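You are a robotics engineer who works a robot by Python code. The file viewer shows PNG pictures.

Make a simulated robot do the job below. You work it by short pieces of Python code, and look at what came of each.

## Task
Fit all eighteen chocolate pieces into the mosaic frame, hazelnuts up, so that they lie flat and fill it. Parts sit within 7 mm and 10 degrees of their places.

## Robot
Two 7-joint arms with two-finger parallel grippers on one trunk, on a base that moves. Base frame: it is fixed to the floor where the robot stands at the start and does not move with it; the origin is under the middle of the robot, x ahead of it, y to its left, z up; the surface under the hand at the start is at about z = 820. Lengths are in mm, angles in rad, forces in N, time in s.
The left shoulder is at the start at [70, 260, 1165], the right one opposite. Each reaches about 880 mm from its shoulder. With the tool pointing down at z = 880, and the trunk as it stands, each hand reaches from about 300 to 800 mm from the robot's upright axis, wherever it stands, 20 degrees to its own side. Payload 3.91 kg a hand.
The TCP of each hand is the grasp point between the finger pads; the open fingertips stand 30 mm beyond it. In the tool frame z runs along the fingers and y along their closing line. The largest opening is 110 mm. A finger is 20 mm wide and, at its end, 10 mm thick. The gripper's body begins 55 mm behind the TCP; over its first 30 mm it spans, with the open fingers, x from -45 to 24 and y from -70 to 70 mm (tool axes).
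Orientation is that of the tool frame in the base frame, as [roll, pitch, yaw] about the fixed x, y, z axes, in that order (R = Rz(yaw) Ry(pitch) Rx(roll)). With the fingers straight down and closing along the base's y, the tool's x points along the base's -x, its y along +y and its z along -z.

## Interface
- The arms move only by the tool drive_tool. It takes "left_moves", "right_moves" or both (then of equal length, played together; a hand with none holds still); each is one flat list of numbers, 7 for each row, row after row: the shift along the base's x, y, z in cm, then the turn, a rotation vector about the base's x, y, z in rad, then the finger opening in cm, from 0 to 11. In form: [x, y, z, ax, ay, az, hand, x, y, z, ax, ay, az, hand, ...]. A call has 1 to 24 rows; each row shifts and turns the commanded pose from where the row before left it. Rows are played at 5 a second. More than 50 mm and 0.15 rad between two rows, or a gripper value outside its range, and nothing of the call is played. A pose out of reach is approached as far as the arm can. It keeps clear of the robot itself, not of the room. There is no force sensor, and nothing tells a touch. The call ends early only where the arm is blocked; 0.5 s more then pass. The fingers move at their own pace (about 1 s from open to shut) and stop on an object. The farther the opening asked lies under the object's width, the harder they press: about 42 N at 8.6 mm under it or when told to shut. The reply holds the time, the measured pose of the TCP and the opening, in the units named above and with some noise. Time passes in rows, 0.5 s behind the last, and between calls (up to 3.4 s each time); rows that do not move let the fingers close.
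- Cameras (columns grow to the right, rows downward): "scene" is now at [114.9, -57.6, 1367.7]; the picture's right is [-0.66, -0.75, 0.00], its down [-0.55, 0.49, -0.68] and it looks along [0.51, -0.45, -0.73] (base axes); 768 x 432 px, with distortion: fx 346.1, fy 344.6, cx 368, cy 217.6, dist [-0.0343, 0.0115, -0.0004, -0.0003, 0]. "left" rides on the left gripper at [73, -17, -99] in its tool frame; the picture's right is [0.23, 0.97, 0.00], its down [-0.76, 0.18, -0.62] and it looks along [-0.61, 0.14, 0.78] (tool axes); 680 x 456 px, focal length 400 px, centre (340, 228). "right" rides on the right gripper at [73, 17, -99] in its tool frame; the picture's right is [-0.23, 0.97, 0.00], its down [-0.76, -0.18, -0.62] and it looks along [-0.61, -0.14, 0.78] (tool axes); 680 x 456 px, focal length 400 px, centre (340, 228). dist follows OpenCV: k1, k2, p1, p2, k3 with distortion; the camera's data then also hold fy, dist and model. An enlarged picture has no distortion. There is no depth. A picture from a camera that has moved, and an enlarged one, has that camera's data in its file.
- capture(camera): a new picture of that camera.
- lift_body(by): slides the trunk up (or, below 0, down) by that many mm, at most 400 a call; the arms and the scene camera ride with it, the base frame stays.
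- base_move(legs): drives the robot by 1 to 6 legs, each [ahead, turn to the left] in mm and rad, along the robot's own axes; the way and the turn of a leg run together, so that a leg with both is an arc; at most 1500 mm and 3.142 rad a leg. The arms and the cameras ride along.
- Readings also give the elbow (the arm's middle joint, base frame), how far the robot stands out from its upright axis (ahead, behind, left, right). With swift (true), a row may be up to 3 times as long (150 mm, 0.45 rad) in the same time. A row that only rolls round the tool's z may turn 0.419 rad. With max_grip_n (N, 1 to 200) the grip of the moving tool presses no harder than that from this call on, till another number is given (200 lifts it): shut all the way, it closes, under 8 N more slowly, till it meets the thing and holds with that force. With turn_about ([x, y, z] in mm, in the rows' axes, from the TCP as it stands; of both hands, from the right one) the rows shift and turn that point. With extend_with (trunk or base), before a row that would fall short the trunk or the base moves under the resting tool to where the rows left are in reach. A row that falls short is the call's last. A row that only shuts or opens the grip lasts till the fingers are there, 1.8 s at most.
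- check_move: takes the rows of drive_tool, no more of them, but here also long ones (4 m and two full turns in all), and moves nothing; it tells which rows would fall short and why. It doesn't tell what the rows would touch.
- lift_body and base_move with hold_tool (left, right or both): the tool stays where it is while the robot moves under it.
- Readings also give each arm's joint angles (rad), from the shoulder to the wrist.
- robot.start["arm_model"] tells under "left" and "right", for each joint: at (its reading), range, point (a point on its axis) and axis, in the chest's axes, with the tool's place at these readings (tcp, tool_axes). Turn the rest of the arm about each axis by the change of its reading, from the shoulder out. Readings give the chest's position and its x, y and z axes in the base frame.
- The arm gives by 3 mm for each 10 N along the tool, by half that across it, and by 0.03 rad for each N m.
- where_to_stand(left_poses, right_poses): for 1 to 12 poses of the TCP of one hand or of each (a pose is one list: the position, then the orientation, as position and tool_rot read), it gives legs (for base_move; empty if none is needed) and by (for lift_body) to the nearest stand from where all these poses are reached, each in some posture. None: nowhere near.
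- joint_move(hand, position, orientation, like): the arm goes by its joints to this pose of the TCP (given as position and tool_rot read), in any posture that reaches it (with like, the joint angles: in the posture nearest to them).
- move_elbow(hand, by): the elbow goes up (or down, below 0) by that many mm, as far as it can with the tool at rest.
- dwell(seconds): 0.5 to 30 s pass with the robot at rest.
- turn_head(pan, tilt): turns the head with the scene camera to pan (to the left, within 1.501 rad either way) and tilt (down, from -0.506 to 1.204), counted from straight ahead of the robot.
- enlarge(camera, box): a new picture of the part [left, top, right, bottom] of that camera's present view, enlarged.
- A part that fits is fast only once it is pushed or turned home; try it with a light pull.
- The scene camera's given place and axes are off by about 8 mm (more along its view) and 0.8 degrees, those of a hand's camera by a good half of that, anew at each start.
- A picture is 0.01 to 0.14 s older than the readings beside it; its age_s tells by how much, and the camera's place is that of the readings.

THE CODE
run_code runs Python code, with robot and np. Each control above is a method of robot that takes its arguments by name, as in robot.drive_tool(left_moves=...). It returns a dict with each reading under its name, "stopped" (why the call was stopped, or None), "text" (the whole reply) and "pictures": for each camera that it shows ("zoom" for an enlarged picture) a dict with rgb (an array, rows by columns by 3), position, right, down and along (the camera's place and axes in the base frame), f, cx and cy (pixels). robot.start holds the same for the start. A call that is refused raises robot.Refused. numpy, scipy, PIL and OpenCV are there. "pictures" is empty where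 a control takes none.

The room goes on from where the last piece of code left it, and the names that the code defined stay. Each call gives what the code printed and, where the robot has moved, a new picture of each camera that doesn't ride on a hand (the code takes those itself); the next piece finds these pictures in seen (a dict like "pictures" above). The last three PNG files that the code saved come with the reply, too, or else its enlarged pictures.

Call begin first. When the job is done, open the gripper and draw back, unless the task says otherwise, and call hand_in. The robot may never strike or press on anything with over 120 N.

Request:
begin()

```text
The code runs in /workdir/runs/start0.
clock: 0.0
left_position: [454.2, 358.0, 1136.9]
left_tool_rot: [-3.141, 0.0, -3.141]
left_opening: 110.1
left_joint angles: [2.524, 0.759, -2.189, 1.922, -1.459, 0.641, 2.555]
left_elbow: [253.5, 500.1, 1390.5]
right_position: [374.6, -408.8, 1145.6]
right_tool_rot: [3.141, 0.0, 3.141]
right_opening: 109.8
right_joint angles: [-0.154, 2.402, 0.382, 2.154, -1.138, 0.733, 2.557]
right_elbow: [143.4, -505.6, 1443.5]
trunk travel left (down, up): [-675.0, 265.0]
robot x, y, heading: [-3.4, 5.1, 0.002]
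stands out: [507.0, 284.0, 583.0, 589.0]
chest position: [0.6, -0.4, 1164.8]
chest axes: [[1.0, 0.0, -0.0001], [0.0, 1.0, 0.0], [0.0001, 0.0, 1.0]]
head pan, tilt: [-0.728, 0.822]
at 0 s; pictures: scene
```

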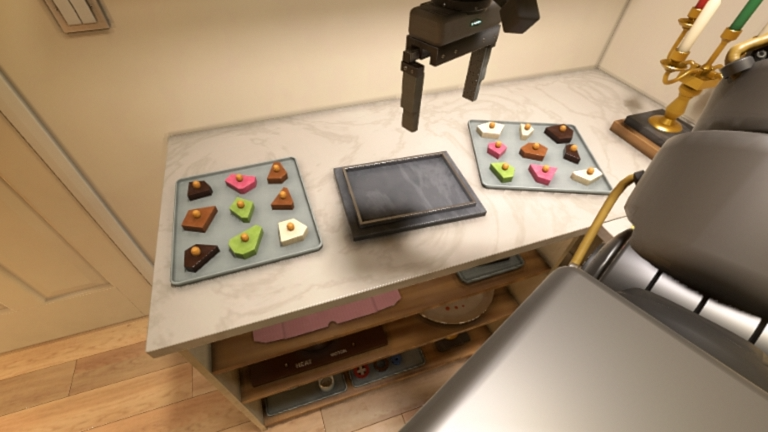

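```python
import time
print(robot.start.keys())
print(robot.start['arm_model'])
print({k:v for k,v in robot.start['pictures']['scene'].items() if k!='rgb'})
r=robot.enlarge(camera='scene',box=[160,140,340,300])
r=robot.enlarge(camera='scene',box=[320,130,500,250])
r=robot.enlarge(camera='scene',box=[455,100,635,210])
print(r['text'])
```

```text
dict_keys(['stopped', 'text', 'clock', 'left_position', 'left_tool_rot', 'left_opening', 'left_joint angles', 'left_elbow', 'right_position', 'right_tool_rot', 'right_opening', 'right_joint angles', 'right_elbow', 'trunk travel left (down, up)', 'robot x, y, heading', 'stands out', 'chest position', 'chest axes', 'head pan, tilt', 'pictures', 'arm_model'])
{'left': {'at': [2.52375, 0.75957, -2.18882, 1.92161, -1.45997, 0.63966, 2.55586], 'range': [[-1.15192, 2.96706], [-0.40143, 2.56563], [-2.56563, 2.56563], [0.03491, 2.51327], [-1.46608, 1.46608], [-2.00713, 2.00713], [-3.00197, 3.00197]], 'point': [[69.9, 187.8, 0.1], [69.9, 260.2, 0.1], [117.5, 338.3, 67.2], [253.5, 502.4, 227.5], [414.5, 332.5, 225.5], [453.1, 358.0, 163.3], [453.1, 358.0, 108.3]], 'axis': [[0.0, -1.0, 0.0], [-0.8152, 0.0, 0.5792], [-0.42, -0.6886, -0.5911], [0.4333, 0.4201, -0.7973], [-0.6684, -0.4436, -0.597], [-0.5528, 0.8333, -0.0002], [-0.0001, 0.0001, 1.0]], 'slides': [False, False, False, False, False, False, False], 'tcp': [453.1, 358.0, -26.7], 'tool_axes': [[-1.0, -0.0001, -0.0001], [-0.0001, 1.0, -0.0001], [0.0001, -0.0001, -1.0]]}, 'right': {'at': [-0.15359, 2.40245, 0.38293, 2.15304, -1.13743, 0.73234, 2.55691], 'range': [[-1.15192, 2.96706], [-0.40143, 2.56563], [-2.56563, 2.56563], [0.03491, 2.51327], [-1.46608, 1.46608], [-2.00713, 2.00713], [-3.00197, 3.00197]], 'point': [[69.9, -187.8, 0.1], [69.9, -260.1, 0.1], [82.7, -336.6, 83.0], [142.2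, -506.5, 279.8], [332.2, -379.7, 228.0], [375.4, -408.4, 170.4], [375.4, -408.4, 115.4]], 'axis': [[0.0, -1.0, 0.0], [-0.9882, 0.0, 0.1529], [0.113, -0.6737, 0.7304], [-0.2737, 0.6855, 0.6746], [0.6196, -0.4108, 0.6688], [0.5527, 0.8334, -0.0001], [0.0002, -0.0002, -1.0]], 'slides': [False, False, False, False, False, False, False], 'tcp': [375.4, -408.4, -19.6], 'tool_axes': [[-1.0, 0.0009, -0.0002], [0.0009, 1.0, -0.0002], [0.0002, -0.0002, -1.0]]}}
{'position': array([ 114.9,  -57.6, 1367.7]), 'right': array([-6.649e-01, -7.470e-01,  1.000e-04]), 'down': array([-0.5476,  0.4874, -0.6801]), 'along': array([ 0.508 , -0.4522, -0.7331]), 'f': 346.1, 'cx': 368.0, 'cy': 217.6, 'fy': 344.6, 'dist': array([-0.0343,  0.0115, -0.0004, -0.0003,  0.    ]), 'model': 'radial', 'age_s': 0.041}
3.86 times; it has an f, cx and cy of its own
at 0 s; pictures: 002_zoom.png, 003_zoom.png, 004_zoom.png
```

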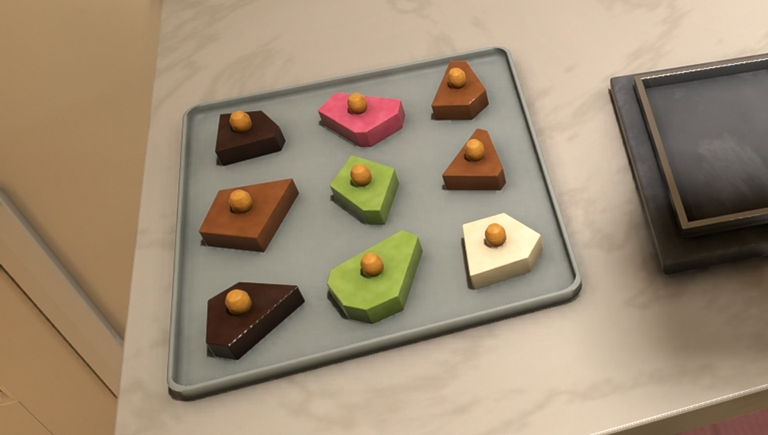

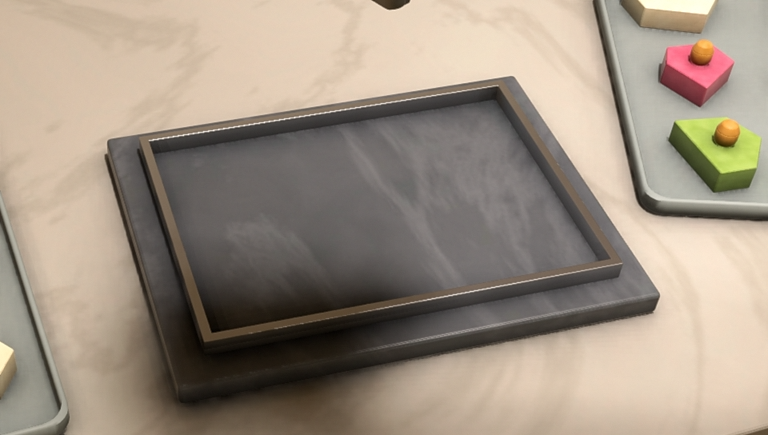

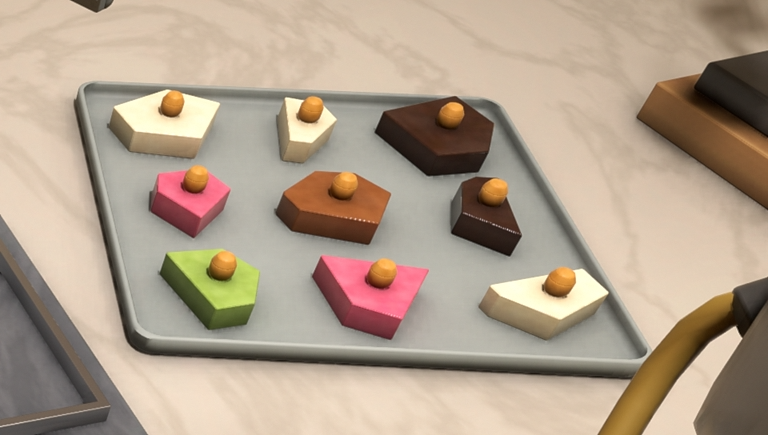

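```python
import numpy as np, cv2
from PIL import Image
from scipy.spatial.transform import Rotation as Rot
def ray(p,u,v):
    x=(u-p['cx'])/p['f']; y=(v-p['cy'])/p.get('fy',p['f'])
    if 'dist' in p and p['dist'] is not None:
        K=np.eye(3); q=cv2.undistortPoints(np.array([[[x,y]]],float),K,np.array(p['dist'],float))[0,0]; x,y=q
    return np.array(p['right'])*x+np.array(p['down'])*y+np.array(p['along'])
def bp(p,u,v,z):
    d=ray(p,u,v); o=np.array(p['position']); return o+d*(z-o[2])/d[2]
s0=robot.start['pictures']['scene']
for n,(u,v) in dict(tA1=(176,180),tA2=(294,157),tA3=(322,248),tA4=(172,286),f1=(343,167),f2=(445,152),f3=(477,202),f4=(360,225),tB1=(469,121),tB2=(575,125),tB3=(610,193),tB4=(483,187),c1=(168,133),c2=(146,350),c3=(597,68),c4=(560,235),cand=(665,125)).items():
    print(n,bp(s0,u,v,820).round())
```

```text
tA1 [ 897. -130.  820.]
tA2 [ 782. -395.  820.]
tA3 [ 493. -272.  820.]
tA4 [605. -11. 820.]
f1 [ 665. -464.  820.]
f2 [ 536. -704.  820.]
f3 [ 367. -612.  820.]
f4 [ 490. -369.  820.]
tB1 [ 587. -876.  820.]
tB2 [  369. -1095.   820.]
tB3 [ 175. -873.  820.]
tB4 [ 388. -664.  820.]
c1 [1117. -190.  820.]
c2 [514.  66. 820.]
c3 [  497. -1539.   820.]
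c4 [ 191. -661.  820.]
cand [  190. -1301.   820.]
at 0 s; pictures: none, as the robot has not moved
```

```python
ims=[]
for pan,tilt in [(0.3,0.9),(-1.45,0.9),(-0.4,1.2),(1.4,0.9)]:
    r=robot.turn_head(pan=pan,tilt=tilt)
    p=robot.capture(camera='scene')['pictures']['scene']
    ims.append(p['rgb'])
Image.fromarray(np.vstack([np.hstack(ims[:2]),np.hstack(ims[2:])])).save('look.png')
a=robot.capture(camera='left')['pictures']['left'];b=robot.capture(camera='right')['pictures']['right']
Image.fromarray(np.hstack([a['rgb'],b['rgb']])).save('hands.png')
print({k:v for k,v in b.items() if k!='rgb'})
print(r['text'])
```

```text
{'position': array([ 303. , -390.4, 1243.9]), 'right': array([ 0.227 ,  0.9739, -0.0014]), 'down': array([ 0.7624, -0.1768,  0.6226]), 'along': array([ 0.606 , -0.1424, -0.7826]), 'f': 399.7, 'cx': 340.0, 'cy': 228.0, 'age_s': 0.027}
clock: 7.8
left_position: [454.2, 358.0, 1136.9]
left_tool_rot: [-3.141, 0.0, -3.141]
left_opening: 110.1
left_joint angles: [2.524, 0.759, -2.189, 1.922, -1.459, 0.641, 2.555]
left_elbow: [253.5, 500.1, 1390.5]
right_position: [374.6, -408.8, 1145.6]
right_tool_rot: [3.141, 0.0, 3.141]
right_opening: 109.8
right_joint angles: [-0.154, 2.402, 0.382, 2.154, -1.138, 0.733, 2.557]
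right_elbow: [141.4, -506.3, 1442.1]
trunk travel left (down, up): [-675.0, 265.0]
robot x, y, heading: [-3.4, 5.1, 0.002]
stands out: [507.0, 284.0, 583.0, 589.0]
chest position: [0.6, -0.4, 1164.8]
chest axes: [[1.0, 0.0, -0.0001], [0.0, 1.0, 0.0], [0.0001, 0.0, 1.0]]
head pan, tilt: [1.398, 0.902]
at 8 s; pictures: scene, look.png, hands.png
```

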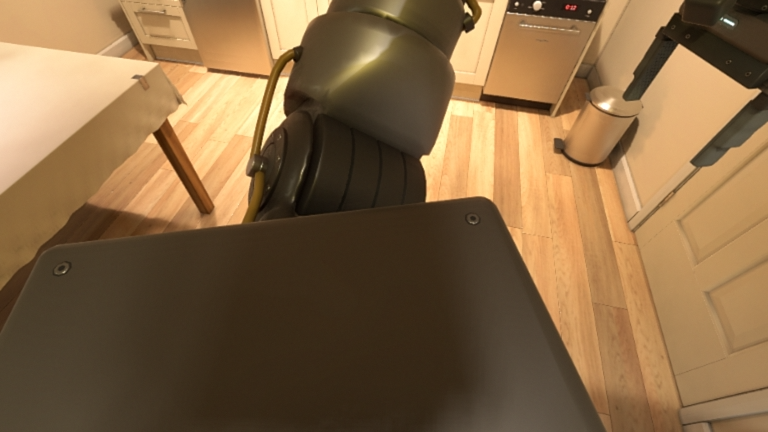

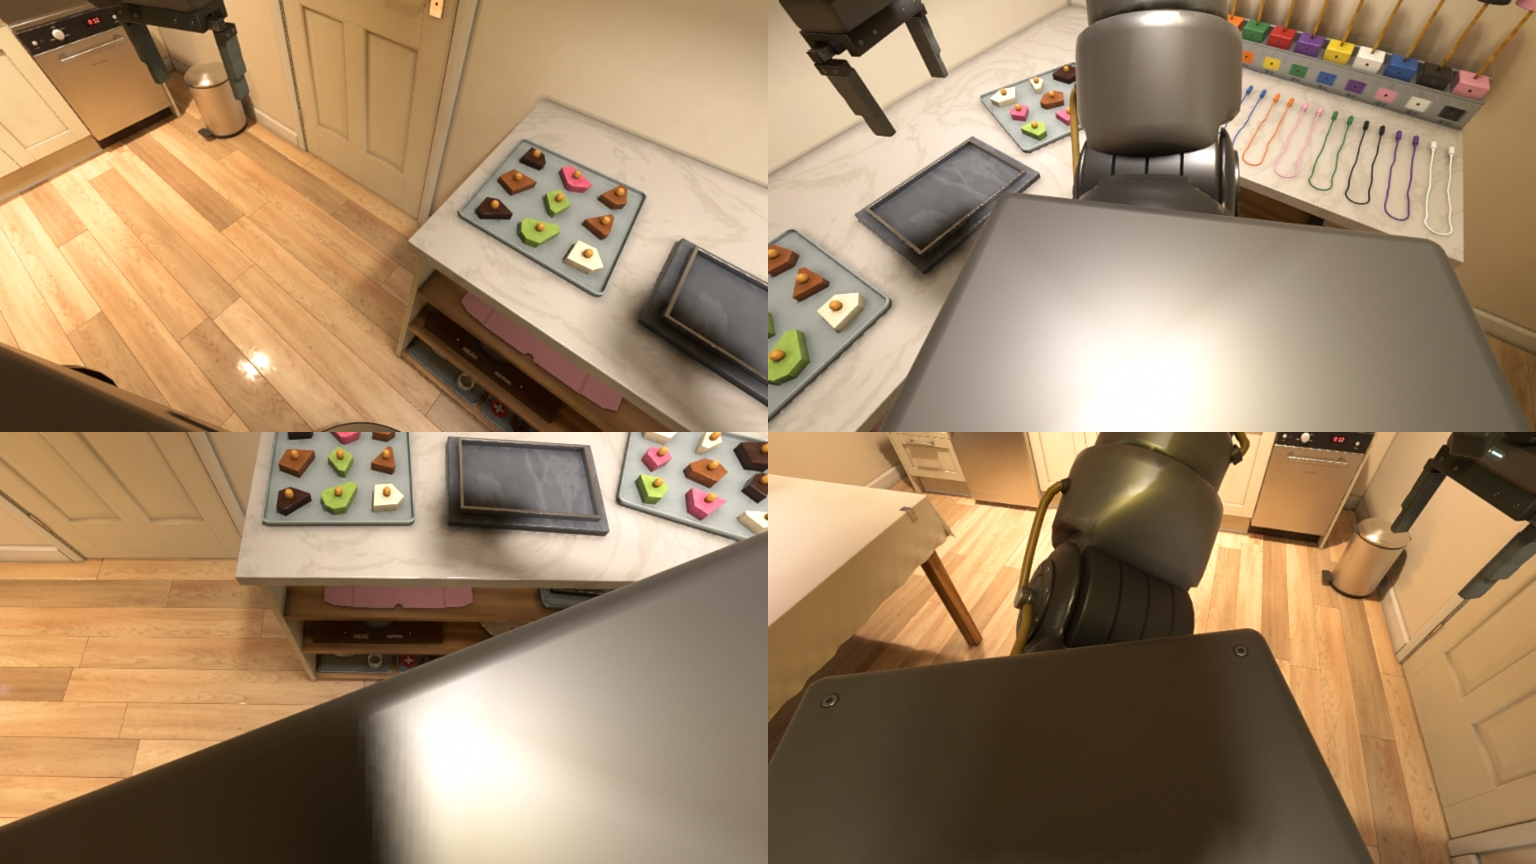

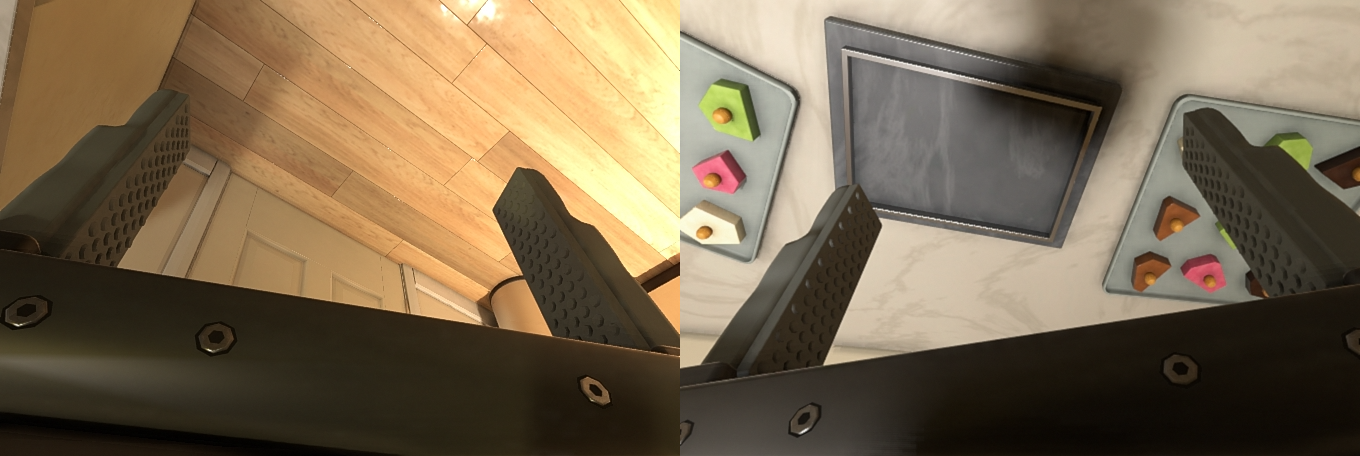

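```python
r=robot.turn_head(pan=-1.45,tilt=0.9)
p=robot.capture(camera='scene')['pictures']['scene']
th=-0.418
def ab(q): return np.array([q[0]*np.cos(th)+q[1]*np.sin(th), -q[0]*np.sin(th)+q[1]*np.cos(th)])
for uv in [(477,184),(547,209),(694,262),(694,130)]:
    q=bp(p,*uv,820); print(uv,q.round(),ab(q).round())
r=robot.turn_head(pan=-0.4,tilt=1.2)
p=robot.capture(camera='scene')['pictures']['scene']
for uv in [(237,577-432),(640,582-432)]:
    q=bp(p,*uv,820); print(uv,q.round(),ab(q).round())
for uv in [(312,678-432),(380,680-432)]:
    q=bp(p,*uv,0); print(uv,q.round(),ab(q).round())
r=robot.turn_head(pan=0.0,tilt=1.0)
p=robot.capture(camera='scene')['pictures']['scene']
```

```text
(477, 184) [-112. -627.  820.] [ 153. -618.]
(547, 209) [-250. -573.  820.] [   4. -625.]
(694, 262) [-499. -474.  820.] [-263. -636.]
(694, 130) [-685. -893.  820.] [ -263. -1094.]
(237, 145) [508.  56. 820.] [442. 258.]
(640, 150) [ 220. -599.  820.] [ 444. -458.]
(312, 246) [559.  29.   0.] [499. 253.]
(380, 248) [ 444. -220.    0.] [495. -21.]
at 14 s; pictures: scene
```

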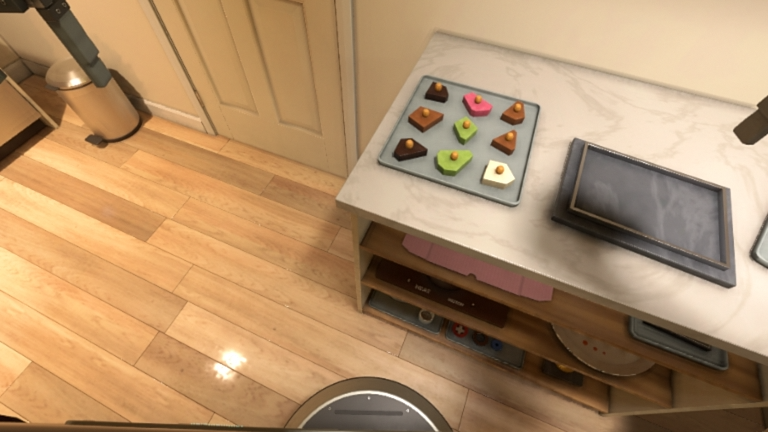

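```python
a,b=140,-255
x=a*np.cos(th)-b*np.sin(th); y=a*np.sin(th)+b*np.cos(th)
d=np.hypot(x,y); h=np.arctan2(y,x)+np.pi
print(x,y,d,h)
r=robot.base_move(legs=[[0,float(h)],[-float(d),0],[0,float(th-h)]])
print(r['text'])
r=robot.turn_head(pan=0.0,tilt=0.9)
```

```text
24.43333630632695 -289.8758563194629 290.9037641557771 1.6548865258168906
clock: 24.8
left_position: [590.2, -111.0, 1138.3]
left_tool_rot: [-3.141, 0.001, 2.785]
left_opening: 110.1
left_joint angles: [2.522, 0.761, -2.185, 1.922, -1.463, 0.639, 2.555]
left_elbow: [453.0, 96.4, 1394.9]
right_position: [251.3, -802.2, 1145.3]
right_tool_rot: [-3.14, -0.001, 2.783]
right_opening: 109.8
right_joint angles: [-0.154, 2.403, 0.382, 2.152, -1.138, 0.733, 2.557]
right_elbow: [-0.9, -812.0, 1446.7]
trunk travel left (down, up): [-675.0, 265.0]
robot x, y, heading: [42.0, -289.6, -0.358]
stands out: [507.0, 284.0, 584.0, 588.0]
chest position: [41.3, -288.7, 1165.7]
chest axes: [[0.9373, -0.3486, 0.0], [0.3486, 0.9373, -0.0002], [0.0001, 0.0001, 1.0]]
head pan, tilt: [0.0, 1.002]
at 26 s; pictures: scene
```

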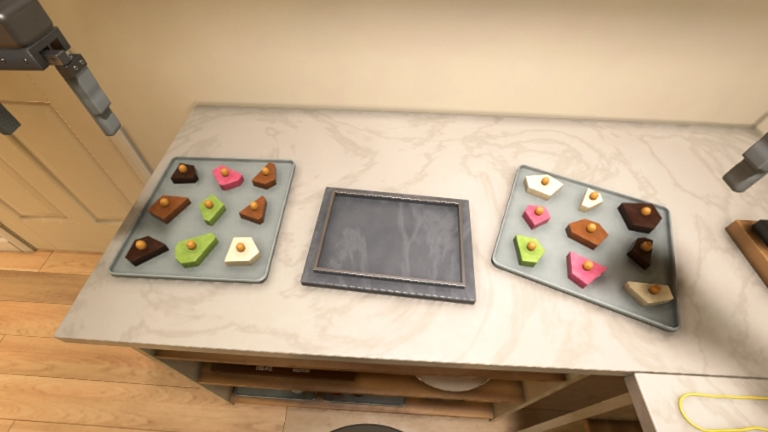

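```python
p=seen['scene']; sc1=p
print({k:v for k,v in p.items() if k!='rgb'})
nuts={'A1':(183,168),'A2':(224,172),'A3':(265,171),'A4':(163,203),'A5':(208,204),'A6':(257,205),'A7':(140,244),'A8':(193,244),'A9':(241,247),
'B1':(545,181),'B2':(595,196),'B3':(646,210),'B4':(540,211),'B5':(591,228),'B6':(646,246),'B7':(531,245),'B8':(588,266),'B9':(654,290)}
N0={k:bp(p,*v,855) for k,v in nuts.items()}
for k in N0: print(k,N0[k].round())
for uv in [(333,190),(462,201),(465,286),(316,268)]: print(bp(p,*uv,845).round())
def T(R): return R
print(robot.where_to_stand(left_poses=[[*N0[k][:2],875,3.1416,0,2.78] for k in N0 if k[0]=='A'], right_poses=[[*N0[k][:2],875,3.1416,0,2.78] for k in N0 if k[0]=='B'])['text'])
```

```text
{'position': array([ 165.2, -335.3, 1361.2]), 'right': array([-0.3479, -0.9375,  0.    ]), 'down': array([-0.7341,  0.2724, -0.622 ]), 'along': array([ 0.5832, -0.2164, -0.783 ]), 'f': 346.1, 'cx': 368.0, 'cy': 217.6, 'fy': 344.6, 'dist': array([-0.0343,  0.0115, -0.0004, -0.0003,  0.    ]), 'model': 'radial', 'age_s': 0.049}
A1 [ 806. -153.  855.]
A2 [ 763. -234.  855.]
A3 [ 735. -316.  855.]
A4 [ 716. -112.  855.]
A5 [ 682. -196.  855.]
A6 [ 646. -285.  855.]
A7 [627. -73. 855.]
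A8 [ 594. -163.  855.]
A9 [ 558. -243.  855.]
B1 [ 506. -851.  855.]
B2 [ 436. -919.  855.]
B3 [ 372. -987.  855.]
B4 [ 443. -789.  855.]
B5 [ 376. -853.  855.]
B6 [ 309. -918.  855.]
B7 [ 383. -724.  855.]
B8 [ 313. -789.  855.]
B9 [ 238. -859.  855.]
[ 642. -436.  845.]
[ 524. -668.  845.]
[ 358. -578.  845.]
[ 477. -356.  845.]
legs: []
by: -100.0
at 26 s; pictures: scene
```

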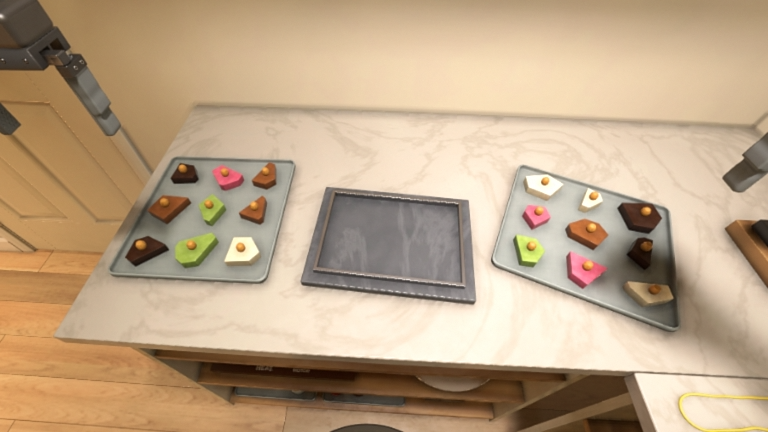

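```python
import pickle, os
ST={}
def upd(r):
    for k,v in r.items():
        if k not in('pictures','text'): ST[k]=v
    return r
def Rm(e): return Rot.from_euler('xyz',e).as_matrix()
def pose(h): return np.array(ST[h+'_position'],float), Rm(ST[h+'_tool_rot'])
HEAD=-0.358
def Rdown(yaw,tilt=0.0,tiltx=0.0):
    # yaw relative to default orientation (camera on the robot's side); tilt about tool y
    return Rm([np.pi,0,np.pi+HEAD+yaw])@Rot.from_rotvec([tiltx,tilt,0]).as_matrix()
OPEN={'left':11.0,'right':11.0}
def rows_to(p0,R0,p1,R1,op,step=40,astep=0.13,rv=None,ease=True,minn=1):
    d=np.array(p1)-p0
    if rv is None: rv=Rot.from_matrix(R1@R0.T).as_rotvec()
    n=max(minn,int(np.ceil(max(np.linalg.norm(d)/step,np.linalg.norm(rv)/astep))))
    w=np.ones(n)
    if ease and n>=2: w=np.r_[0.5,np.ones(n-1),0.5]
    w=w/w.sum()
    return [[*(d*k/10),*(rv*k),op] for k in w]
def play(h,rows,**kw):
    r=None
    for i in range(0,len(rows),24):
        fl=[float(x) for row in rows[i:i+24] for x in row]
        r=upd(robot.drive_tool(**{h+'_moves':fl},**kw))
        if r['stopped']: print('STOPPED',r['stopped']); break
    return r
def chk(h,p1,R1,rv=None):
    p0,R0=pose(h)
    if rv is None: rv=Rot.from_matrix(R1@R0.T).as_rotvec()
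    return robot.check_move(**{h+'_moves':[float(x) for x in [*((np.array(p1)-p0)/10),*rv,OPEN[h]]]})
def move(h,p1,R1=None,op=None,step=40,astep=0.13,rv=None,**kw):
    p0,R0=pose(h)
    if R1 is None: R1=R0
    if op is not None: OPEN[h]=op
    r=play(h,rows_to(p0,R0,p1,R1,OPEN[h],step,astep,rv),**kw)
    p,R=pose(h)
    e=p-np.array(p1); ea=Rot.from_matrix(R@R1.T).as_rotvec()
    if np.linalg.norm(e)>3 or np.linalg.norm(ea)>0.02: print('move err',h,e.round(1),ea.round(3))
    return r
r=upd(robot.lift_body(by=-100)); print(r['text'])
c=chk('right',[470,-500,1020],Rdown(0)); print(c['text'])
```

```text
clock: 27.7
left_position: [590.2, -110.5, 1038.3]
left_tool_rot: [-3.141, 0.001, 2.787]
left_opening: 110.1
left_joint angles: [2.522, 0.761, -2.185, 1.918, -1.466, 0.641, 2.552]
left_elbow: [453.3, 95.8, 1294.6]
right_position: [251.7, -803.7, 1045.7]
right_tool_rot: [3.142, 0.001, 2.785]
right_opening: 109.8
right_joint angles: [-0.152, 2.405, 0.382, 2.149, -1.138, 0.737, 2.553]
right_elbow: [-4.6, -814.2, 1343.1]
trunk travel left (down, up): [-575.0, 365.0]
robot x, y, heading: [42.0, -289.6, -0.358]
stands out: [507.0, 284.0, 583.0, 588.0]
chest position: [40.9, -288.4, 1064.1]
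chest axes: [[0.9376, -0.3478, 0.0001], [0.3478, 0.9376, 0.0], [-0.0001, 0.0001, 1.0]]
head pan, tilt: [0.0, 0.899]
right hand would fall short: row 1 (row 1: joint 5, 7 at its end (1 is at the shoulder); short by 202.0 mm and 0.0 rad; another posture of the arm reaches the last pose; with extend_with the robot looks for a place from which the rows are in reach)
at 28 s; pictures: scene
```

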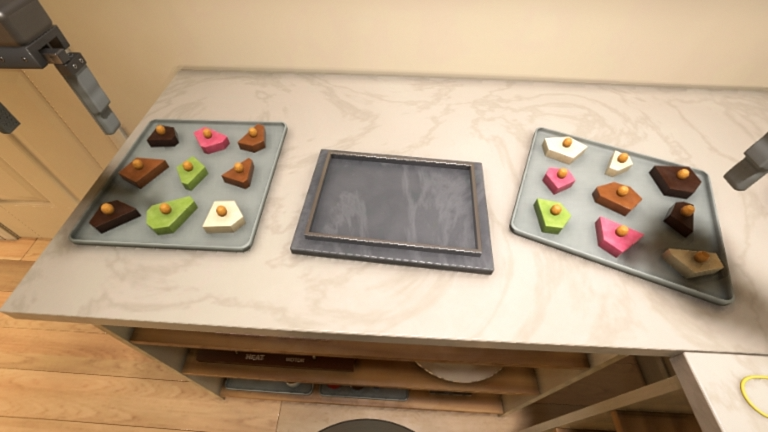

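```python
from scipy.optimize import least_squares
AM=robot.start['arm_model']
def rotm(a,t):
    a=np.asarray(a,float);a=a/np.linalg.norm(a);K=np.array([[0,-a[2],a[1]],[a[2],0,-a[0]],[-a[1],a[0],0]])
    return np.eye(3)+np.sin(t)*K+(1-np.cos(t))*K@K
def fk(h,q,jac=False):
    m=AM[h]; R=np.eye(3); t=np.zeros(3); ax=[];pt=[]
    for i in range(7):
        a=np.array(m['axis'][i]);p=np.array(m['point'][i])
        ax.append(R@a);pt.append(R@p+t)
        Ri=rotm(a,q[i]-m['at'][i])
        t=R@(p-Ri@p)+t; R=R@Ri
    P=R@np.array(m['tcp'])+t; RR=R@np.array(m['tool_axes']).T
    if jac:
        J=np.array([np.r_[np.cross(a,P-p),a] for a,p in zip(ax,pt)]).T
        return P,RR,J,np.array(pt)
    return P,RR
def chest(): return np.array(ST['chest position']),np.array(ST['chest axes']).T
for h in('left','right'):
    P,R=fk(h,ST[h+'_joint angles']);c,C=chest()
    print(C@P+c,pose(h)[0],Rot.from_matrix(C@R@pose(h)[1].T).as_rotvec())
def ik(h,p,R,q0,dz=0,it=60,center=0.3):
    c,C=chest();c=c+[0,0,dz]; p=C.T@(np.array(p)-c);R=C.T@R
    rg=np.array(AM[h]['range']);mid=rg.mean(1);half=(rg[:,1]-rg[:,0])/2
    q=np.array(q0,float)
    W=np.r_[[1/300]*3,[1]*3]
    for k in range(it):
        P,RR,J,pt=fk(h,q,True)
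        e=np.r_[p-P,Rot.from_matrix(R@RR.T).as_rotvec()]*W;J=J*W[:,None]
        Jp=J.T@np.linalg.inv(J@J.T+1e-4*np.eye(6))
        u=(q-mid)/half
        g=-center*u**5*(k<it-8)
        dq=Jp@e+(np.eye(7)-Jp@J)@g
        dq*=min(1,0.4/(np.abs(dq).max()+1e-9))
        q=np.clip(q+dq,rg[:,0],rg[:,1])
    P,RR,J,pt=fk(h,q,True)
    e=np.r_[p-P,Rot.from_matrix(R@RR.T).as_rotvec()]*W
    return q,np.linalg.norm(e),np.min(np.minimum(q-rg[:,0],rg[:,1]-q)),C@pt[3]+c
rng=np.random.default_rng(0)
FC=np.array([500,-510,880.])
for h in('right','left'):
    rg=np.array(AM[h]['range']);sol=[]
    for k in range(30):
        q,e,m,el=ik(h,FC,Rdown(0),rng.uniform(rg[:,0],rg[:,1]))
        if e<1e-3 and not any(np.abs(q-s).max()<0.3 for s in sol): sol.append(q);print(h,q.round(2),round(m,2),el.round())
```

```text
[ 590.42217055 -109.78991787 1038.03915158] [ 590.2 -110.5 1038.3] [0.00020228 0.00226079 0.00067194]
[ 251.06316745 -802.02686984 1045.97767425] [ 251.7 -803.7 1045.7] [0.00120368 0.00068477 0.00099519]
left [ 2.15 -0.23 -2.23  1.5  -0.8   0.62 -2.93] 0.07 [ 452. -282. 1248.]
at 28 s; pictures: none, as the robot has not moved
```

```python
t0=time.time()
fr=[np.array([x,y,880.]) for x,y in [(615,-445),(515,-645),(385,-575),(485,-380)]]
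for h,pts in (('right',[FC]+fr+[np.r_[N0[k][:2],870] for k in('B1','B3','B7','B9')]),('left',[FC]+fr+[np.r_[N0[k][:2],870] for k in('A1','A3','A7','A9')])):
  rg=np.array(AM[h]['range'])
  for dz in (-100,0,100):
    print(h,'dz',dz)
    for P in pts:
        best=None
        for k in range(8):
            q0=rng.uniform(rg[:,0],rg[:,1]);q0[6]=0
            q,e,m,el=ik(h,P,Rdown(np.pi),q0,dz=dz,it=40)
            if e<2e-3 and (best is None or m>best[2]): best=(q,e,m,el)
        print('  ',P.round(), None if best is None else (best[0].round(2),round(best[2],2),best[3].round()))
print(time.time()-t0)
```

```text
right dz -100
   [ 500. -510.  880.] (array([ 2.24,  0.07, -2.  ,  1.63, -1.16,  0.64, -0.02]), np.float64(0.31), array([ 304., -661., 1189.]))
   [ 615. -445.  880.] (array([ 2.17, -0.38, -2.38,  0.89, -1.04,  1.06, -0.23]), np.float64(0.02), array([ 350., -508., 1139.]))
   [ 515. -645.  880.] (array([ 2.22,  0.25, -2.14,  1.51, -1.23,  0.64, -0.38]), np.float64(0.23), array([ 281., -728., 1175.]))
   [ 385. -575.  880.] (array([ 2.3 ,  0.39, -1.91,  2.13, -1.17,  0.55,  0.17]), np.float64(0.3), array([ 233., -763., 1197.]))
   [ 485. -380.  880.] (array([ 2.26, -0.18, -1.89,  1.56, -1.11,  0.68,  0.23]), np.float64(0.22), array([ 320., -567., 1191.]))
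   [ 506. -851.  870.] (array([ 2.15, -0.07,  2.31,  1.14,  1.19,  0.8 ,  0.56]), np.float64(0.26), array([ 326., -668., 1153.]))
   [ 372. -987.  870.] (array([-0.75,  2.52,  0.26,  1.28, -1.03,  0.82, -1.13]), np.float64(0.05), array([ 160., -840., 1172.]))
   [ 383. -724.  870.] (array([ 2.32,  0.66, -2.11,  2.  , -1.3 ,  0.51, -0.32]), np.float64(0.17), array([ 169., -838., 1168.]))
   [ 238. -859.  870.] (array([-0.23,  2.29,  0.2 ,  2.12, -1.08,  0.53, -0.72]), np.float64(0.27), array([   0., -849., 1205.]))
right dz 0
   [ 500. -510.  880.] (array([ 2.02,  0.08, -1.99,  1.69, -1.15,  0.4 ,  0.03]), np.float64(0.32), array([ 341., -679., 1217.]))
   [ 615. -445.  880.] (array([ 1.94, -0.33, -2.19,  0.91, -1.17,  0.73, -0.29]), np.float64(0.07), array([ 378., -534., 1175.]))
   [ 515. -645.  880.] (array([ 2.  ,  0.3 , -2.07,  1.57, -1.2 ,  0.41, -0.32]), np.float64(0.26), array([ 307., -756., 1205.]))
   [ 385. -575.  880.] (array([ 2.07,  0.38, -1.95,  2.19, -1.15,  0.27,  0.22]), np.float64(0.31), array([ 281., -774., 1228.]))
   [ 485. -380.  880.] (array([ 2.04, -0.19, -1.91,  1.62, -1.12,  0.44,  0.26]), np.float64(0.21), array([ 362., -578., 1219.]))
   [ 506. -851.  870.] (array([ 1.94, -0.14,  2.16,  1.2 ,  1.2 ,  0.53,  0.53]), np.float64(0.26), array([ 362., -656., 1184.]))
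   [ 372. -987.  870.] (array([1.97, 0.15, 2.06, 1.3 , 1.13, 0.53, 0.11]), np.float64(0.33), array([ 312., -754., 1196.]))
   [ 383. -724.  870.] (array([ 2.06,  0.7 , -2.06,  2.05, -1.26,  0.26, -0.27]), np.float64(0.21), array([ 198., -862., 1196.]))
   [ 238. -859.  870.] (array([-0.47,  2.18,  0.21,  2.18, -0.99,  0.26, -0.67]), np.float64(0.34), array([  29., -888., 1249.]))
right dz 100
   [ 500. -510.  880.] (array([ 1.79,  0.07, -1.99,  1.64, -1.15,  0.19, -0.01]), np.float64(0.31), array([ 366., -686., 1233.]))
   [ 615. -445.  880.] (array([ 1.7 , -0.33, -2.1 ,  0.81, -1.22,  0.48, -0.38]), np.float64(0.07), array([ 394., -539., 1195.]))
   [ 515. -645.  880.] (array([ 1.77,  0.31, -2.02,  1.53, -1.19,  0.2 , -0.35]), np.float64(0.28), array([ 326., -767., 1224.]))
   [ 385. -575.  880.] (array([ 1.82,  0.35, -2.  ,  2.15, -1.16,  0.01,  0.18]), np.float64(0.31), array([ 315., -778., 1240.]))
   [ 485. -380.  880.] (array([ 1.79, -0.21, -1.94,  1.57, -1.15,  0.21,  0.22]), np.float64(0.19), array([ 389., -581., 1231.]))
   [ 506. -851.  870.] (array([ 1.7 ,  0.53, -2.04,  1.11, -1.25,  0.28, -0.98]), np.float64(0.21), array([ 275., -833., 1195.]))
   [ 372. -987.  870.] (array([ 1.73,  0.91, -2.03,  1.18, -1.3 ,  0.21, -1.29]), np.float64(0.17), array([ 154., -909., 1190.]))
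   [ 383. -724.  870.] (array([ 1.78,  0.71, -2.02,  1.99, -1.23,  0.02, -0.32]), np.float64(0.24), array([ 220., -873., 1215.]))
   [ 238. -859.  870.] (array([-0.78,  2.18,  0.2 ,  2.13, -0.79,  0.04, -0.69]), np.float64(0.37), array([  75., -907., 1299.]))
left dz -100
   [ 500. -510.  880.] (array([ 2.23, -0.18, -2.01,  1.37, -1.14,  0.74,  0.  ]), np.float64(0.22), array([ 443., -263., 1178.]))
   [ 615. -445.  880.] (array([ 2.17, -0.07, -2.17,  1.19, -1.2 ,  0.79, -0.36]), np.float64(0.26), array([ 479., -228., 1161.]))
   [ 515. -645.  880.] None
   [ 385. -575.  880.] None
   [ 485. -380.  880.] (array([ 2.28,  0.17, -1.92,  1.91, -1.12,  0.58,  0.18]), np.float64(0.34), array([ 485., -137., 1202.]))
   [ 806. -153.  870.] (array([2.06, 0.14, 2.53, 0.78, 1.15, 1.05, 0.66]), np.float64(0.03), array([ 540., -122., 1118.]))
   [ 735. -316.  870.] (array([ 2.09,  0.09, -2.38,  0.93, -1.28,  0.85, -0.82]), np.float64(0.18), array([ 521., -175., 1131.]))
   [627. -73. 870.] (array([ 2.29, -0.25,  2.04,  1.9 ,  1.08,  0.57, -0.06]), np.float64(0.15), array([ 446., -232., 1200.]))
   [ 558. -243.  870.] (array([ 2.29,  0.52, -2.04,  2.01, -1.24,  0.52, -0.14]), np.float64(0.23), array([ 504.,   -7., 1178.]))
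left dz 0
   [ 500. -510.  880.] (array([ 2.01, -0.17, -1.98,  1.43, -1.15,  0.49,  0.04]), np.float64(0.23), array([ 483., -273., 1208.]))
   [ 615. -445.  880.] (array([ 1.96, -0.02, -2.08,  1.25, -1.2 ,  0.53, -0.3 ]), np.float64(0.27), array([ 518., -223., 1194.]))
   [ 515. -645.  880.] None
   [ 385. -575.  880.] None
   [ 485. -380.  880.] (array([ 2.05,  0.16, -1.94,  1.97, -1.12,  0.33,  0.22]), np.float64(0.34), array([ 528., -158., 1228.]))
   [ 806. -153.  870.] (array([1.87, 0.05, 2.27, 0.8 , 1.24, 0.7 , 0.7 ]), np.float64(0.23), array([ 555., -154., 1156.]))
   [ 735. -316.  870.] (array([ 1.9 ,  0.18, -2.18,  1.01, -1.27,  0.56, -0.76]), np.float64(0.2), array([ 552., -153., 1168.]))
   [627. -73. 870.] (array([-0.77,  2.38,  0.5 ,  1.96, -0.96,  0.34, -0.57]), np.float64(0.19), array([ 488.,   91., 1248.]))
   [ 558. -243.  870.] (array([ 2.05,  0.54, -2.03,  2.06, -1.21,  0.26, -0.1 ]), np.float64(0.26), array([ 545.,  -15., 1207.]))
left dz 100
   [ 500. -510.  880.] (array([ 1.76, -0.18, -1.98,  1.38, -1.17,  0.27, -0.  ]), np.float64(0.23), array([ 504., -283., 1223.]))
   [ 615. -445.  880.] (array([ 1.74, -0.01, -2.03,  1.2 , -1.2 ,  0.32, -0.34]), np.float64(0.27), array([ 538., -228., 1214.]))
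   [ 515. -645.  880.] None
   [ 385. -575.  880.] None
   [ 485. -380.  880.] (array([ 1.81,  0.14, -1.98,  1.92, -1.14,  0.09,  0.18]), np.float64(0.33), array([ 553., -175., 1241.]))
   [ 806. -153.  870.] (array([ 1.67,  0.39, -2.2 ,  0.71, -1.23,  0.5 , -1.19]), np.float64(0.24), array([ 576.,  -81., 1182.]))
   [ 735. -316.  870.] (array([ 1.68,  0.2 , -2.06,  0.94, -1.25,  0.36, -0.8 ]), np.float64(0.22), array([ 566., -153., 1191.]))
   [627. -73. 870.] (array([ 1.86, -0.22,  2.13,  1.9 ,  1.02,  0.11, -0.07]), np.float64(0.19), array([ 519., -247., 1254.]))
   [ 558. -243.  870.] (array([ 1.78,  0.54, -2.01,  2.01, -1.2 ,  0.03, -0.14]), np.float64(0.27), array([ 570.,  -25., 1222.]))
19.9318425655365
at 28 s; pictures: none, as the robot has not moved
```

```python
def ik2(h,p,R,q0,dh=0,dz=0,da=0,**kw):
    c,C=chest(); Rz=rotm([0,0,1],-dh)
    p=np.array(p)-np.array([np.cos(th),np.sin(th),0])*da
    return ik(h,Rz@(p-c)+c,Rz@R,q0,dz=dz,**kw)
f1=[2.0,0.2,-2.0,1.6,-1.15,0.4,0]
for h,keys,dhs in (('right',('B1','B3','B7','B9'),(-0.1,0,0.1,0.2,0.3)),('left',('A1','A3','A7','A9'),(-0.1,-0.2,-0.3,-0.4))):
  for dh in dhs:
    for dz in (0,100,170):
        out=[]
        for P in fr+[np.r_[N0[k][:2],870] for k in keys]:
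            q,e,m,el=ik2(h,P,Rdown(np.pi),f1,dh=dh,dz=dz,it=30)
            out.append(round(float(m),2) if e<2e-3 else None)
        print(h,dh,dz,out)
```

```text
right -0.1 0 [None, 0.27, 0.33, 0.09, 0.17, 0.1, 0.24, 0.06]
right -0.1 100 [None, 0.28, 0.32, 0.07, 0.21, 0.18, 0.26, 0.15]
right -0.1 170 [None, 0.28, 0.31, 0.06, 0.24, 0.25, 0.28, 0.23]
right 0 0 [0.07, 0.26, 0.31, 0.21, 0.16, 0.07, 0.21, None]
right 0 100 [0.07, 0.28, 0.31, 0.19, 0.21, 0.17, 0.24, 0.09]
right 0 170 [0.03, 0.28, 0.3, 0.18, 0.25, 0.24, 0.27, 0.21]
right 0.1 0 [0.25, 0.24, 0.21, 0.33, 0.13, 0.01, 0.16, None]
right 0.1 100 [0.26, 0.27, 0.26, 0.31, 0.2, 0.13, 0.21, 0.01]
right 0.1 170 [0.24, 0.28, 0.28, 0.3, 0.25, 0.24, 0.25, 0.21]
right 0.2 0 [0.27, 0.21, 0.11, 0.35, 0.09, None, 0.1, None]
right 0.2 100 [0.27, 0.25, 0.16, 0.33, 0.18, 0.08, 0.17, 0.01]
right 0.2 170 [0.27, 0.27, 0.27, 0.31, 0.25, 0.23, 0.23, 0.26]
right 0.3 0 [0.27, 0.18, 0.0, 0.34, 0.03, None, 0.01, 0.2]
right 0.3 100 [0.28, 0.22, 0.06, 0.33, 0.14, 0.02, 0.11, 0.24]
right 0.3 170 [0.28, 0.26, 0.17, 0.31, 0.24, 0.24, 0.2, 0.36]
left -0.1 0 [0.27, None, 0.11, 0.33, 0.11, 0.19, 0.03, 0.22]
left -0.1 100 [0.28, None, 0.09, 0.32, 0.18, 0.23, 0.14, 0.25]
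left -0.1 170 [0.28, None, 0.08, 0.31, 0.24, 0.26, 0.22, 0.27]
left -0.2 0 [0.26, 0.07, 0.23, 0.31, 0.08, 0.18, None, 0.18]
left -0.2 100 [0.28, 0.07, 0.21, 0.3, 0.17, 0.22, 0.07, 0.22]
left -0.2 170 [0.28, 0.03, 0.2, 0.3, 0.24, 0.26, 0.21, 0.25]
left -0.3 0 [0.24, 0.26, 0.34, 0.22, 0.04, 0.15, None, 0.13]
left -0.3 100 [0.26, 0.26, 0.32, 0.27, 0.15, 0.21, None, 0.18]
left -0.3 170 [0.28, 0.25, 0.3, 0.28, 0.24, 0.26, 0.22, 0.22]
left -0.4 0 [0.21, 0.27, 0.35, 0.11, None, 0.1, None, 0.05]
left -0.4 100 [0.25, 0.27, 0.33, 0.16, 0.11, 0.18, 0.05, 0.12]
left -0.4 170 [0.27, 0.27, 0.31, 0.26, 0.23, 0.25, 0.28, 0.2]
at 28 s; pictures: none, as the robot has not moved
```

```python
r=upd(robot.lift_body(by=170))
r=upd(robot.base_move(legs=[[0,0.13]])); print(ST['robot x, y, heading'],r['stopped'])
def eul(R): return [float(x) for x in Rot.from_matrix(R).as_euler('xyz')]
def jmove(h,p,R,like=None):
    if like is None:
        like,e,m,el=ik(h,p,R,f1); print('ik',like.round(2),round(e,4),round(m,2),el.round())
    r=upd(robot.joint_move(hand=h,position=[float(x) for x in p],orientation=eul(R),like=[float(x) for x in like]))
    print(r['stopped'],ST[h+'_position'],ST[h+'_joint angles'])
    return r
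try:
    jmove('right',[440,-620,1100],Rdown(np.pi))
except Exception as e: print(e)
try:
    jmove('left',[620,-180,1120],Rdown(np.pi))
except Exception as e: print(e)
a=robot.capture(camera='left')['pictures']['left'];b=robot.capture(camera='right')['pictures']['right']
Image.fromarray(np.hstack([a['rgb'],b['rgb']])).save('hands.png')
```

```text
[40.2, -288.3, -0.216] None
ik [ 2.21  0.58 -2.03  2.08 -1.23  0.41  0.02] 0.0 0.23 [ 283. -797. 1419.]
it found no way there; nothing moved
ik [ 2.19  0.45 -2.11  1.71 -1.25  0.51 -0.52] 0.0 0.22 [ 485.   21. 1426.]
None [619.5, -180.2, 1120.5] [2.218, 0.433, -2.159, 1.717, -1.206, 0.531, -0.508]
at 36 s; pictures: scene, hands.png
```

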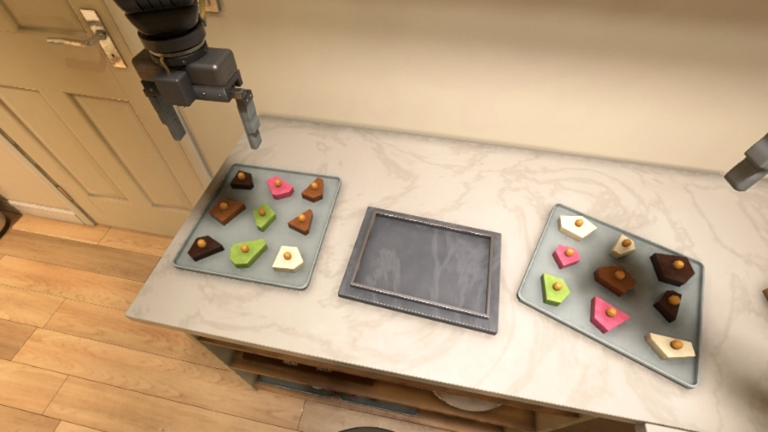

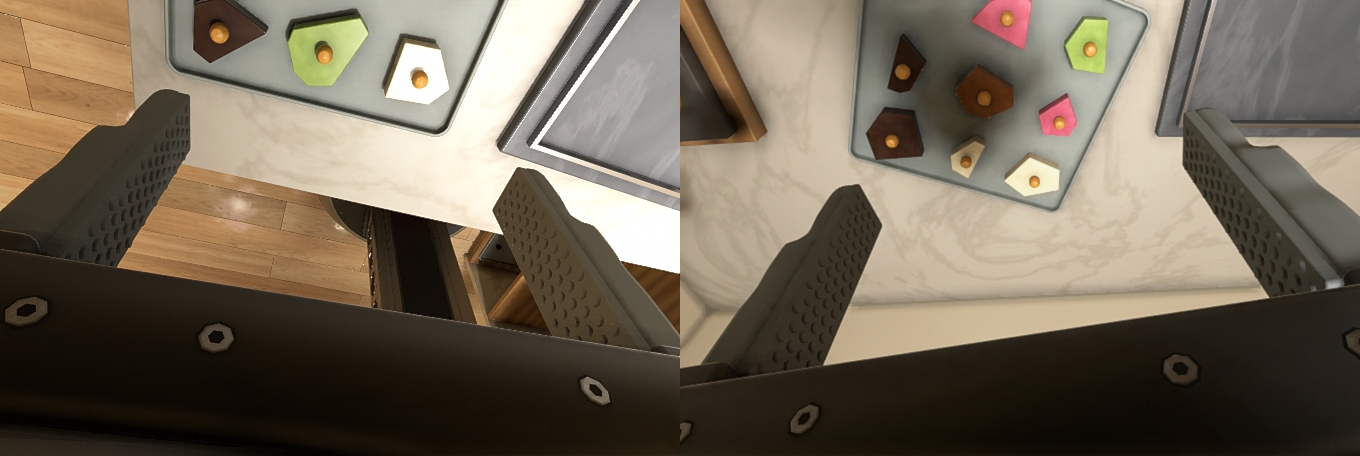

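```python
c,C=chest()
def show(h,q):
    P,R,J,pt=fk(h,q,True); print(np.round(q,2),'tcp',P.round(),'z',R[:,2].round(2),'elbow',pt[3].round(),'ab',ab(C@P+c).round(),ab(C@pt[3]+c).round())
qa=np.array(ST['right_joint angles']);qb=np.array([2.21,0.58,-2.03,2.08,-1.23,0.41,0.02])
for t in np.linspace(0,1,9): show('right',qa+(qb-qa)*t)
print()
for q in ([-0.3,1.9,0.1,1.9,-1.3,0.4,0],[0.3,1.57,-0.4,1.9,-1.3,0.3,0],[1.0,1.57,-1.1,1.9,-1.3,0.3,0],[1.8,1.3,-1.9,1.9,-1.3,0.3,0]): show('right',q)
r=upd(robot.turn_head(pan=-1.45,tilt=0.35))
```

```text
[-0.15  2.41  0.38  2.15 -1.14  0.74  2.55] tcp [ 375. -409.  -17.] z [ 0. -0. -1.] elbow [ 141. -505.  281.] ab [ 603. -575.] [ 393. -716.]
[ 0.14  2.18  0.08  2.14 -1.15  0.7   2.24] tcp [ 348. -469.  -37.] z [ 0.12  0.18 -0.98] elbow [  69. -569.  220.] ab [ 588. -640.] [ 335. -793.]
[ 0.44  1.95 -0.22  2.13 -1.16  0.66  1.92] tcp [ 339. -482.  -86.] z [ 0.19  0.38 -0.91] elbow [  40. -614.  134.] ab [ 582. -654.] [ 315. -843.]
[ 0.74  1.72 -0.52  2.12 -1.17  0.62  1.6 ] tcp [ 356. -449. -135.] z [ 0.19  0.55 -0.81] elbow [  62. -637.   49.] ab [ 593. -618.] [ 341. -860.]
[ 1.03  1.49 -0.82  2.11 -1.18  0.57  1.29] tcp [ 387. -383. -165.] z [ 0.11  0.67 -0.74] elbow [ 125. -636.   -9.] ab [ 610. -548.] [ 403. -847.]
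[ 1.32  1.27 -1.13  2.11 -1.2   0.53  0.97] tcp [ 413. -308. -174.] z [-0.02  0.68 -0.74] elbow [ 209. -613.  -21.] ab [ 620. -469.] [ 481. -808.]
[ 1.62  1.04 -1.43  2.1  -1.21  0.49  0.65] tcp [ 428. -248. -169.] z [-0.12  0.56 -0.82] elbow [ 288. -570.   15.] ab [ 623. -406.] [ 550. -750.]
[ 1.92  0.81 -1.73  2.09 -1.22  0.45  0.34] tcp [ 441. -221. -158.] z [-0.12  0.33 -0.94] elbow [ 338. -513.   91.] ab [ 631. -378.] [ 588. -684.]
[ 2.21  0.58 -2.03  2.08 -1.23  0.41  0.02] tcp [ 463. -236. -130.] z [ 0.01  0.01 -1.  ] elbow [ 344. -444.  187.] ab [ 655. -388.] [ 580. -616.]

[-0.3  1.9  0.1  1.9 -1.3  0.4  0. ] tcp [ 343. -557. -213.] z [-0.1   0.14 -0.98] elbow [ 136. -617.  111.] ab [ 600. -726.] [ 410. -827.]
[ 0.3   1.57 -0.4   1.9  -1.3   0.3   0.  ] tcp [ 352. -517. -279.] z [ 0.05  0.36 -0.93] elbow [ 101. -639.   -3.] ab [ 601. -686.] [ 380. -854.]
[ 1.    1.57 -1.1   1.9  -1.3   0.3   0.  ] tcp [ 352. -517. -279.] z [ 0.05  0.36 -0.93] elbow [ 101. -639.   -3.] ab [ 602. -686.] [ 380. -854.]
[ 1.8  1.3 -1.9  1.9 -1.3  0.3  0. ] tcp [ 411. -452. -265.] z [-0.03  0.31 -0.95] elbow [ 198. -617.   20.] ab [ 647. -610.] [ 471. -814.]
at 38 s; pictures: scene
```

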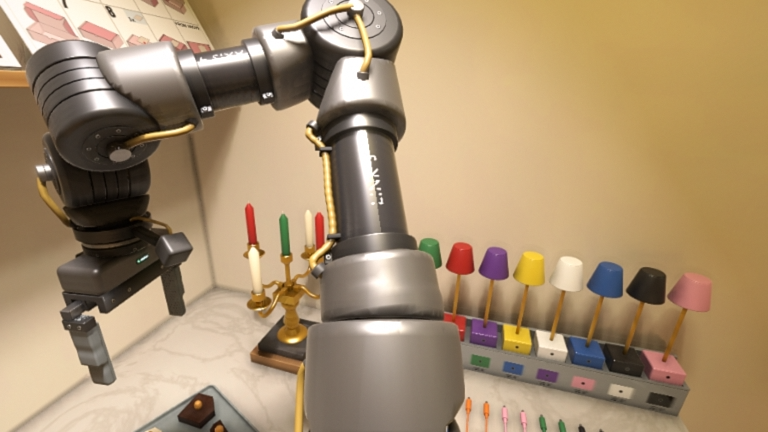

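```python
pR=seen['scene']
r=upd(robot.turn_head(pan=-0.3,tilt=0.0))
pU=robot.capture(camera='scene')['pictures']['scene']
print({k:v for k,v in pU.items() if k!='rgb'})
for uv in [(490,360),(690,390),(290,340)]:
    q=bp(pR,*uv,860); print(q.round(),ab(q).round())
```

```text
{'position': array([ 177.4, -350.3, 1517.5]), 'right': array([-0.497 , -0.8677,  0.    ]), 'down': array([ 1.e-03, -5.e-04, -1.e+00]), 'along': array([ 0.8677, -0.497 ,  0.0011]), 'f': 346.1, 'cx': 368.0, 'cy': 217.6, 'fy': 344.6, 'dist': array([-0.0343,  0.0115, -0.0004, -0.0003,  0.    ]), 'model': 'radial', 'age_s': 0.026}
[ -285. -1043.   860.] [  163. -1069.]
[-691. -904.  860.] [ -265. -1107.]
[  214. -1167.   860.] [ 669. -980.]
at 40 s; pictures: scene
```

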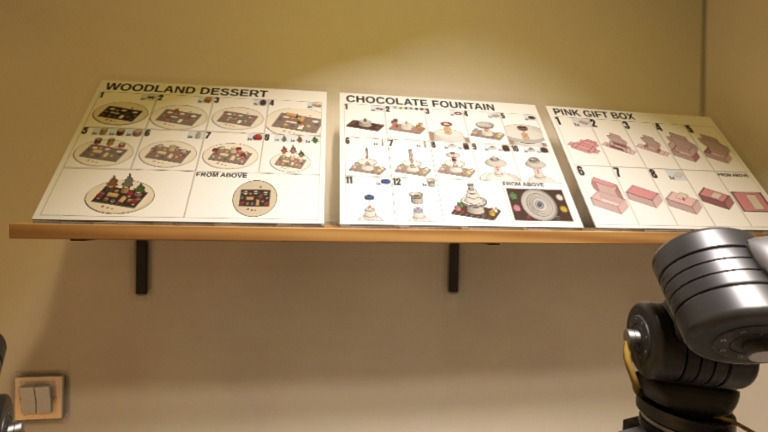

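```python
r=upd(robot.turn_head(pan=-0.3,tilt=0.8))
c,C=chest()
for t in (0.25,0.5,0.75,1.0):
    q=qa+(qb-qa)*t
    P,R=fk('right',q)
    try: jmove('right',C@P+c,C@R,like=q); print(ab(ST['right_elbow']))
    except Exception as e: print(e);break
```

```text
None [268.4, -833.3, 1145.7] [0.438, 1.955, -0.23, 2.133, -1.152, 0.656, 1.916]
[ 314.74140331 -840.39142014]
None [334.3, -747.2, 1066.2] [0.846, 1.487, -0.651, 2.115, -1.19, 0.559, 1.274]
[ 402.68992971 -843.78209895]
None [404.6, -624.5, 1062.5] [1.607, 1.038, -1.417, 2.101, -1.211, 0.483, 0.653]
[ 553.23584517 -750.87108056]
None [441.8, -621.2, 1102.6] [2.182, 0.592, -1.997, 2.08, -1.26, 0.4, 0.016]
[ 584.90423803 -616.22297291]
at 49 s; pictures: scene
```

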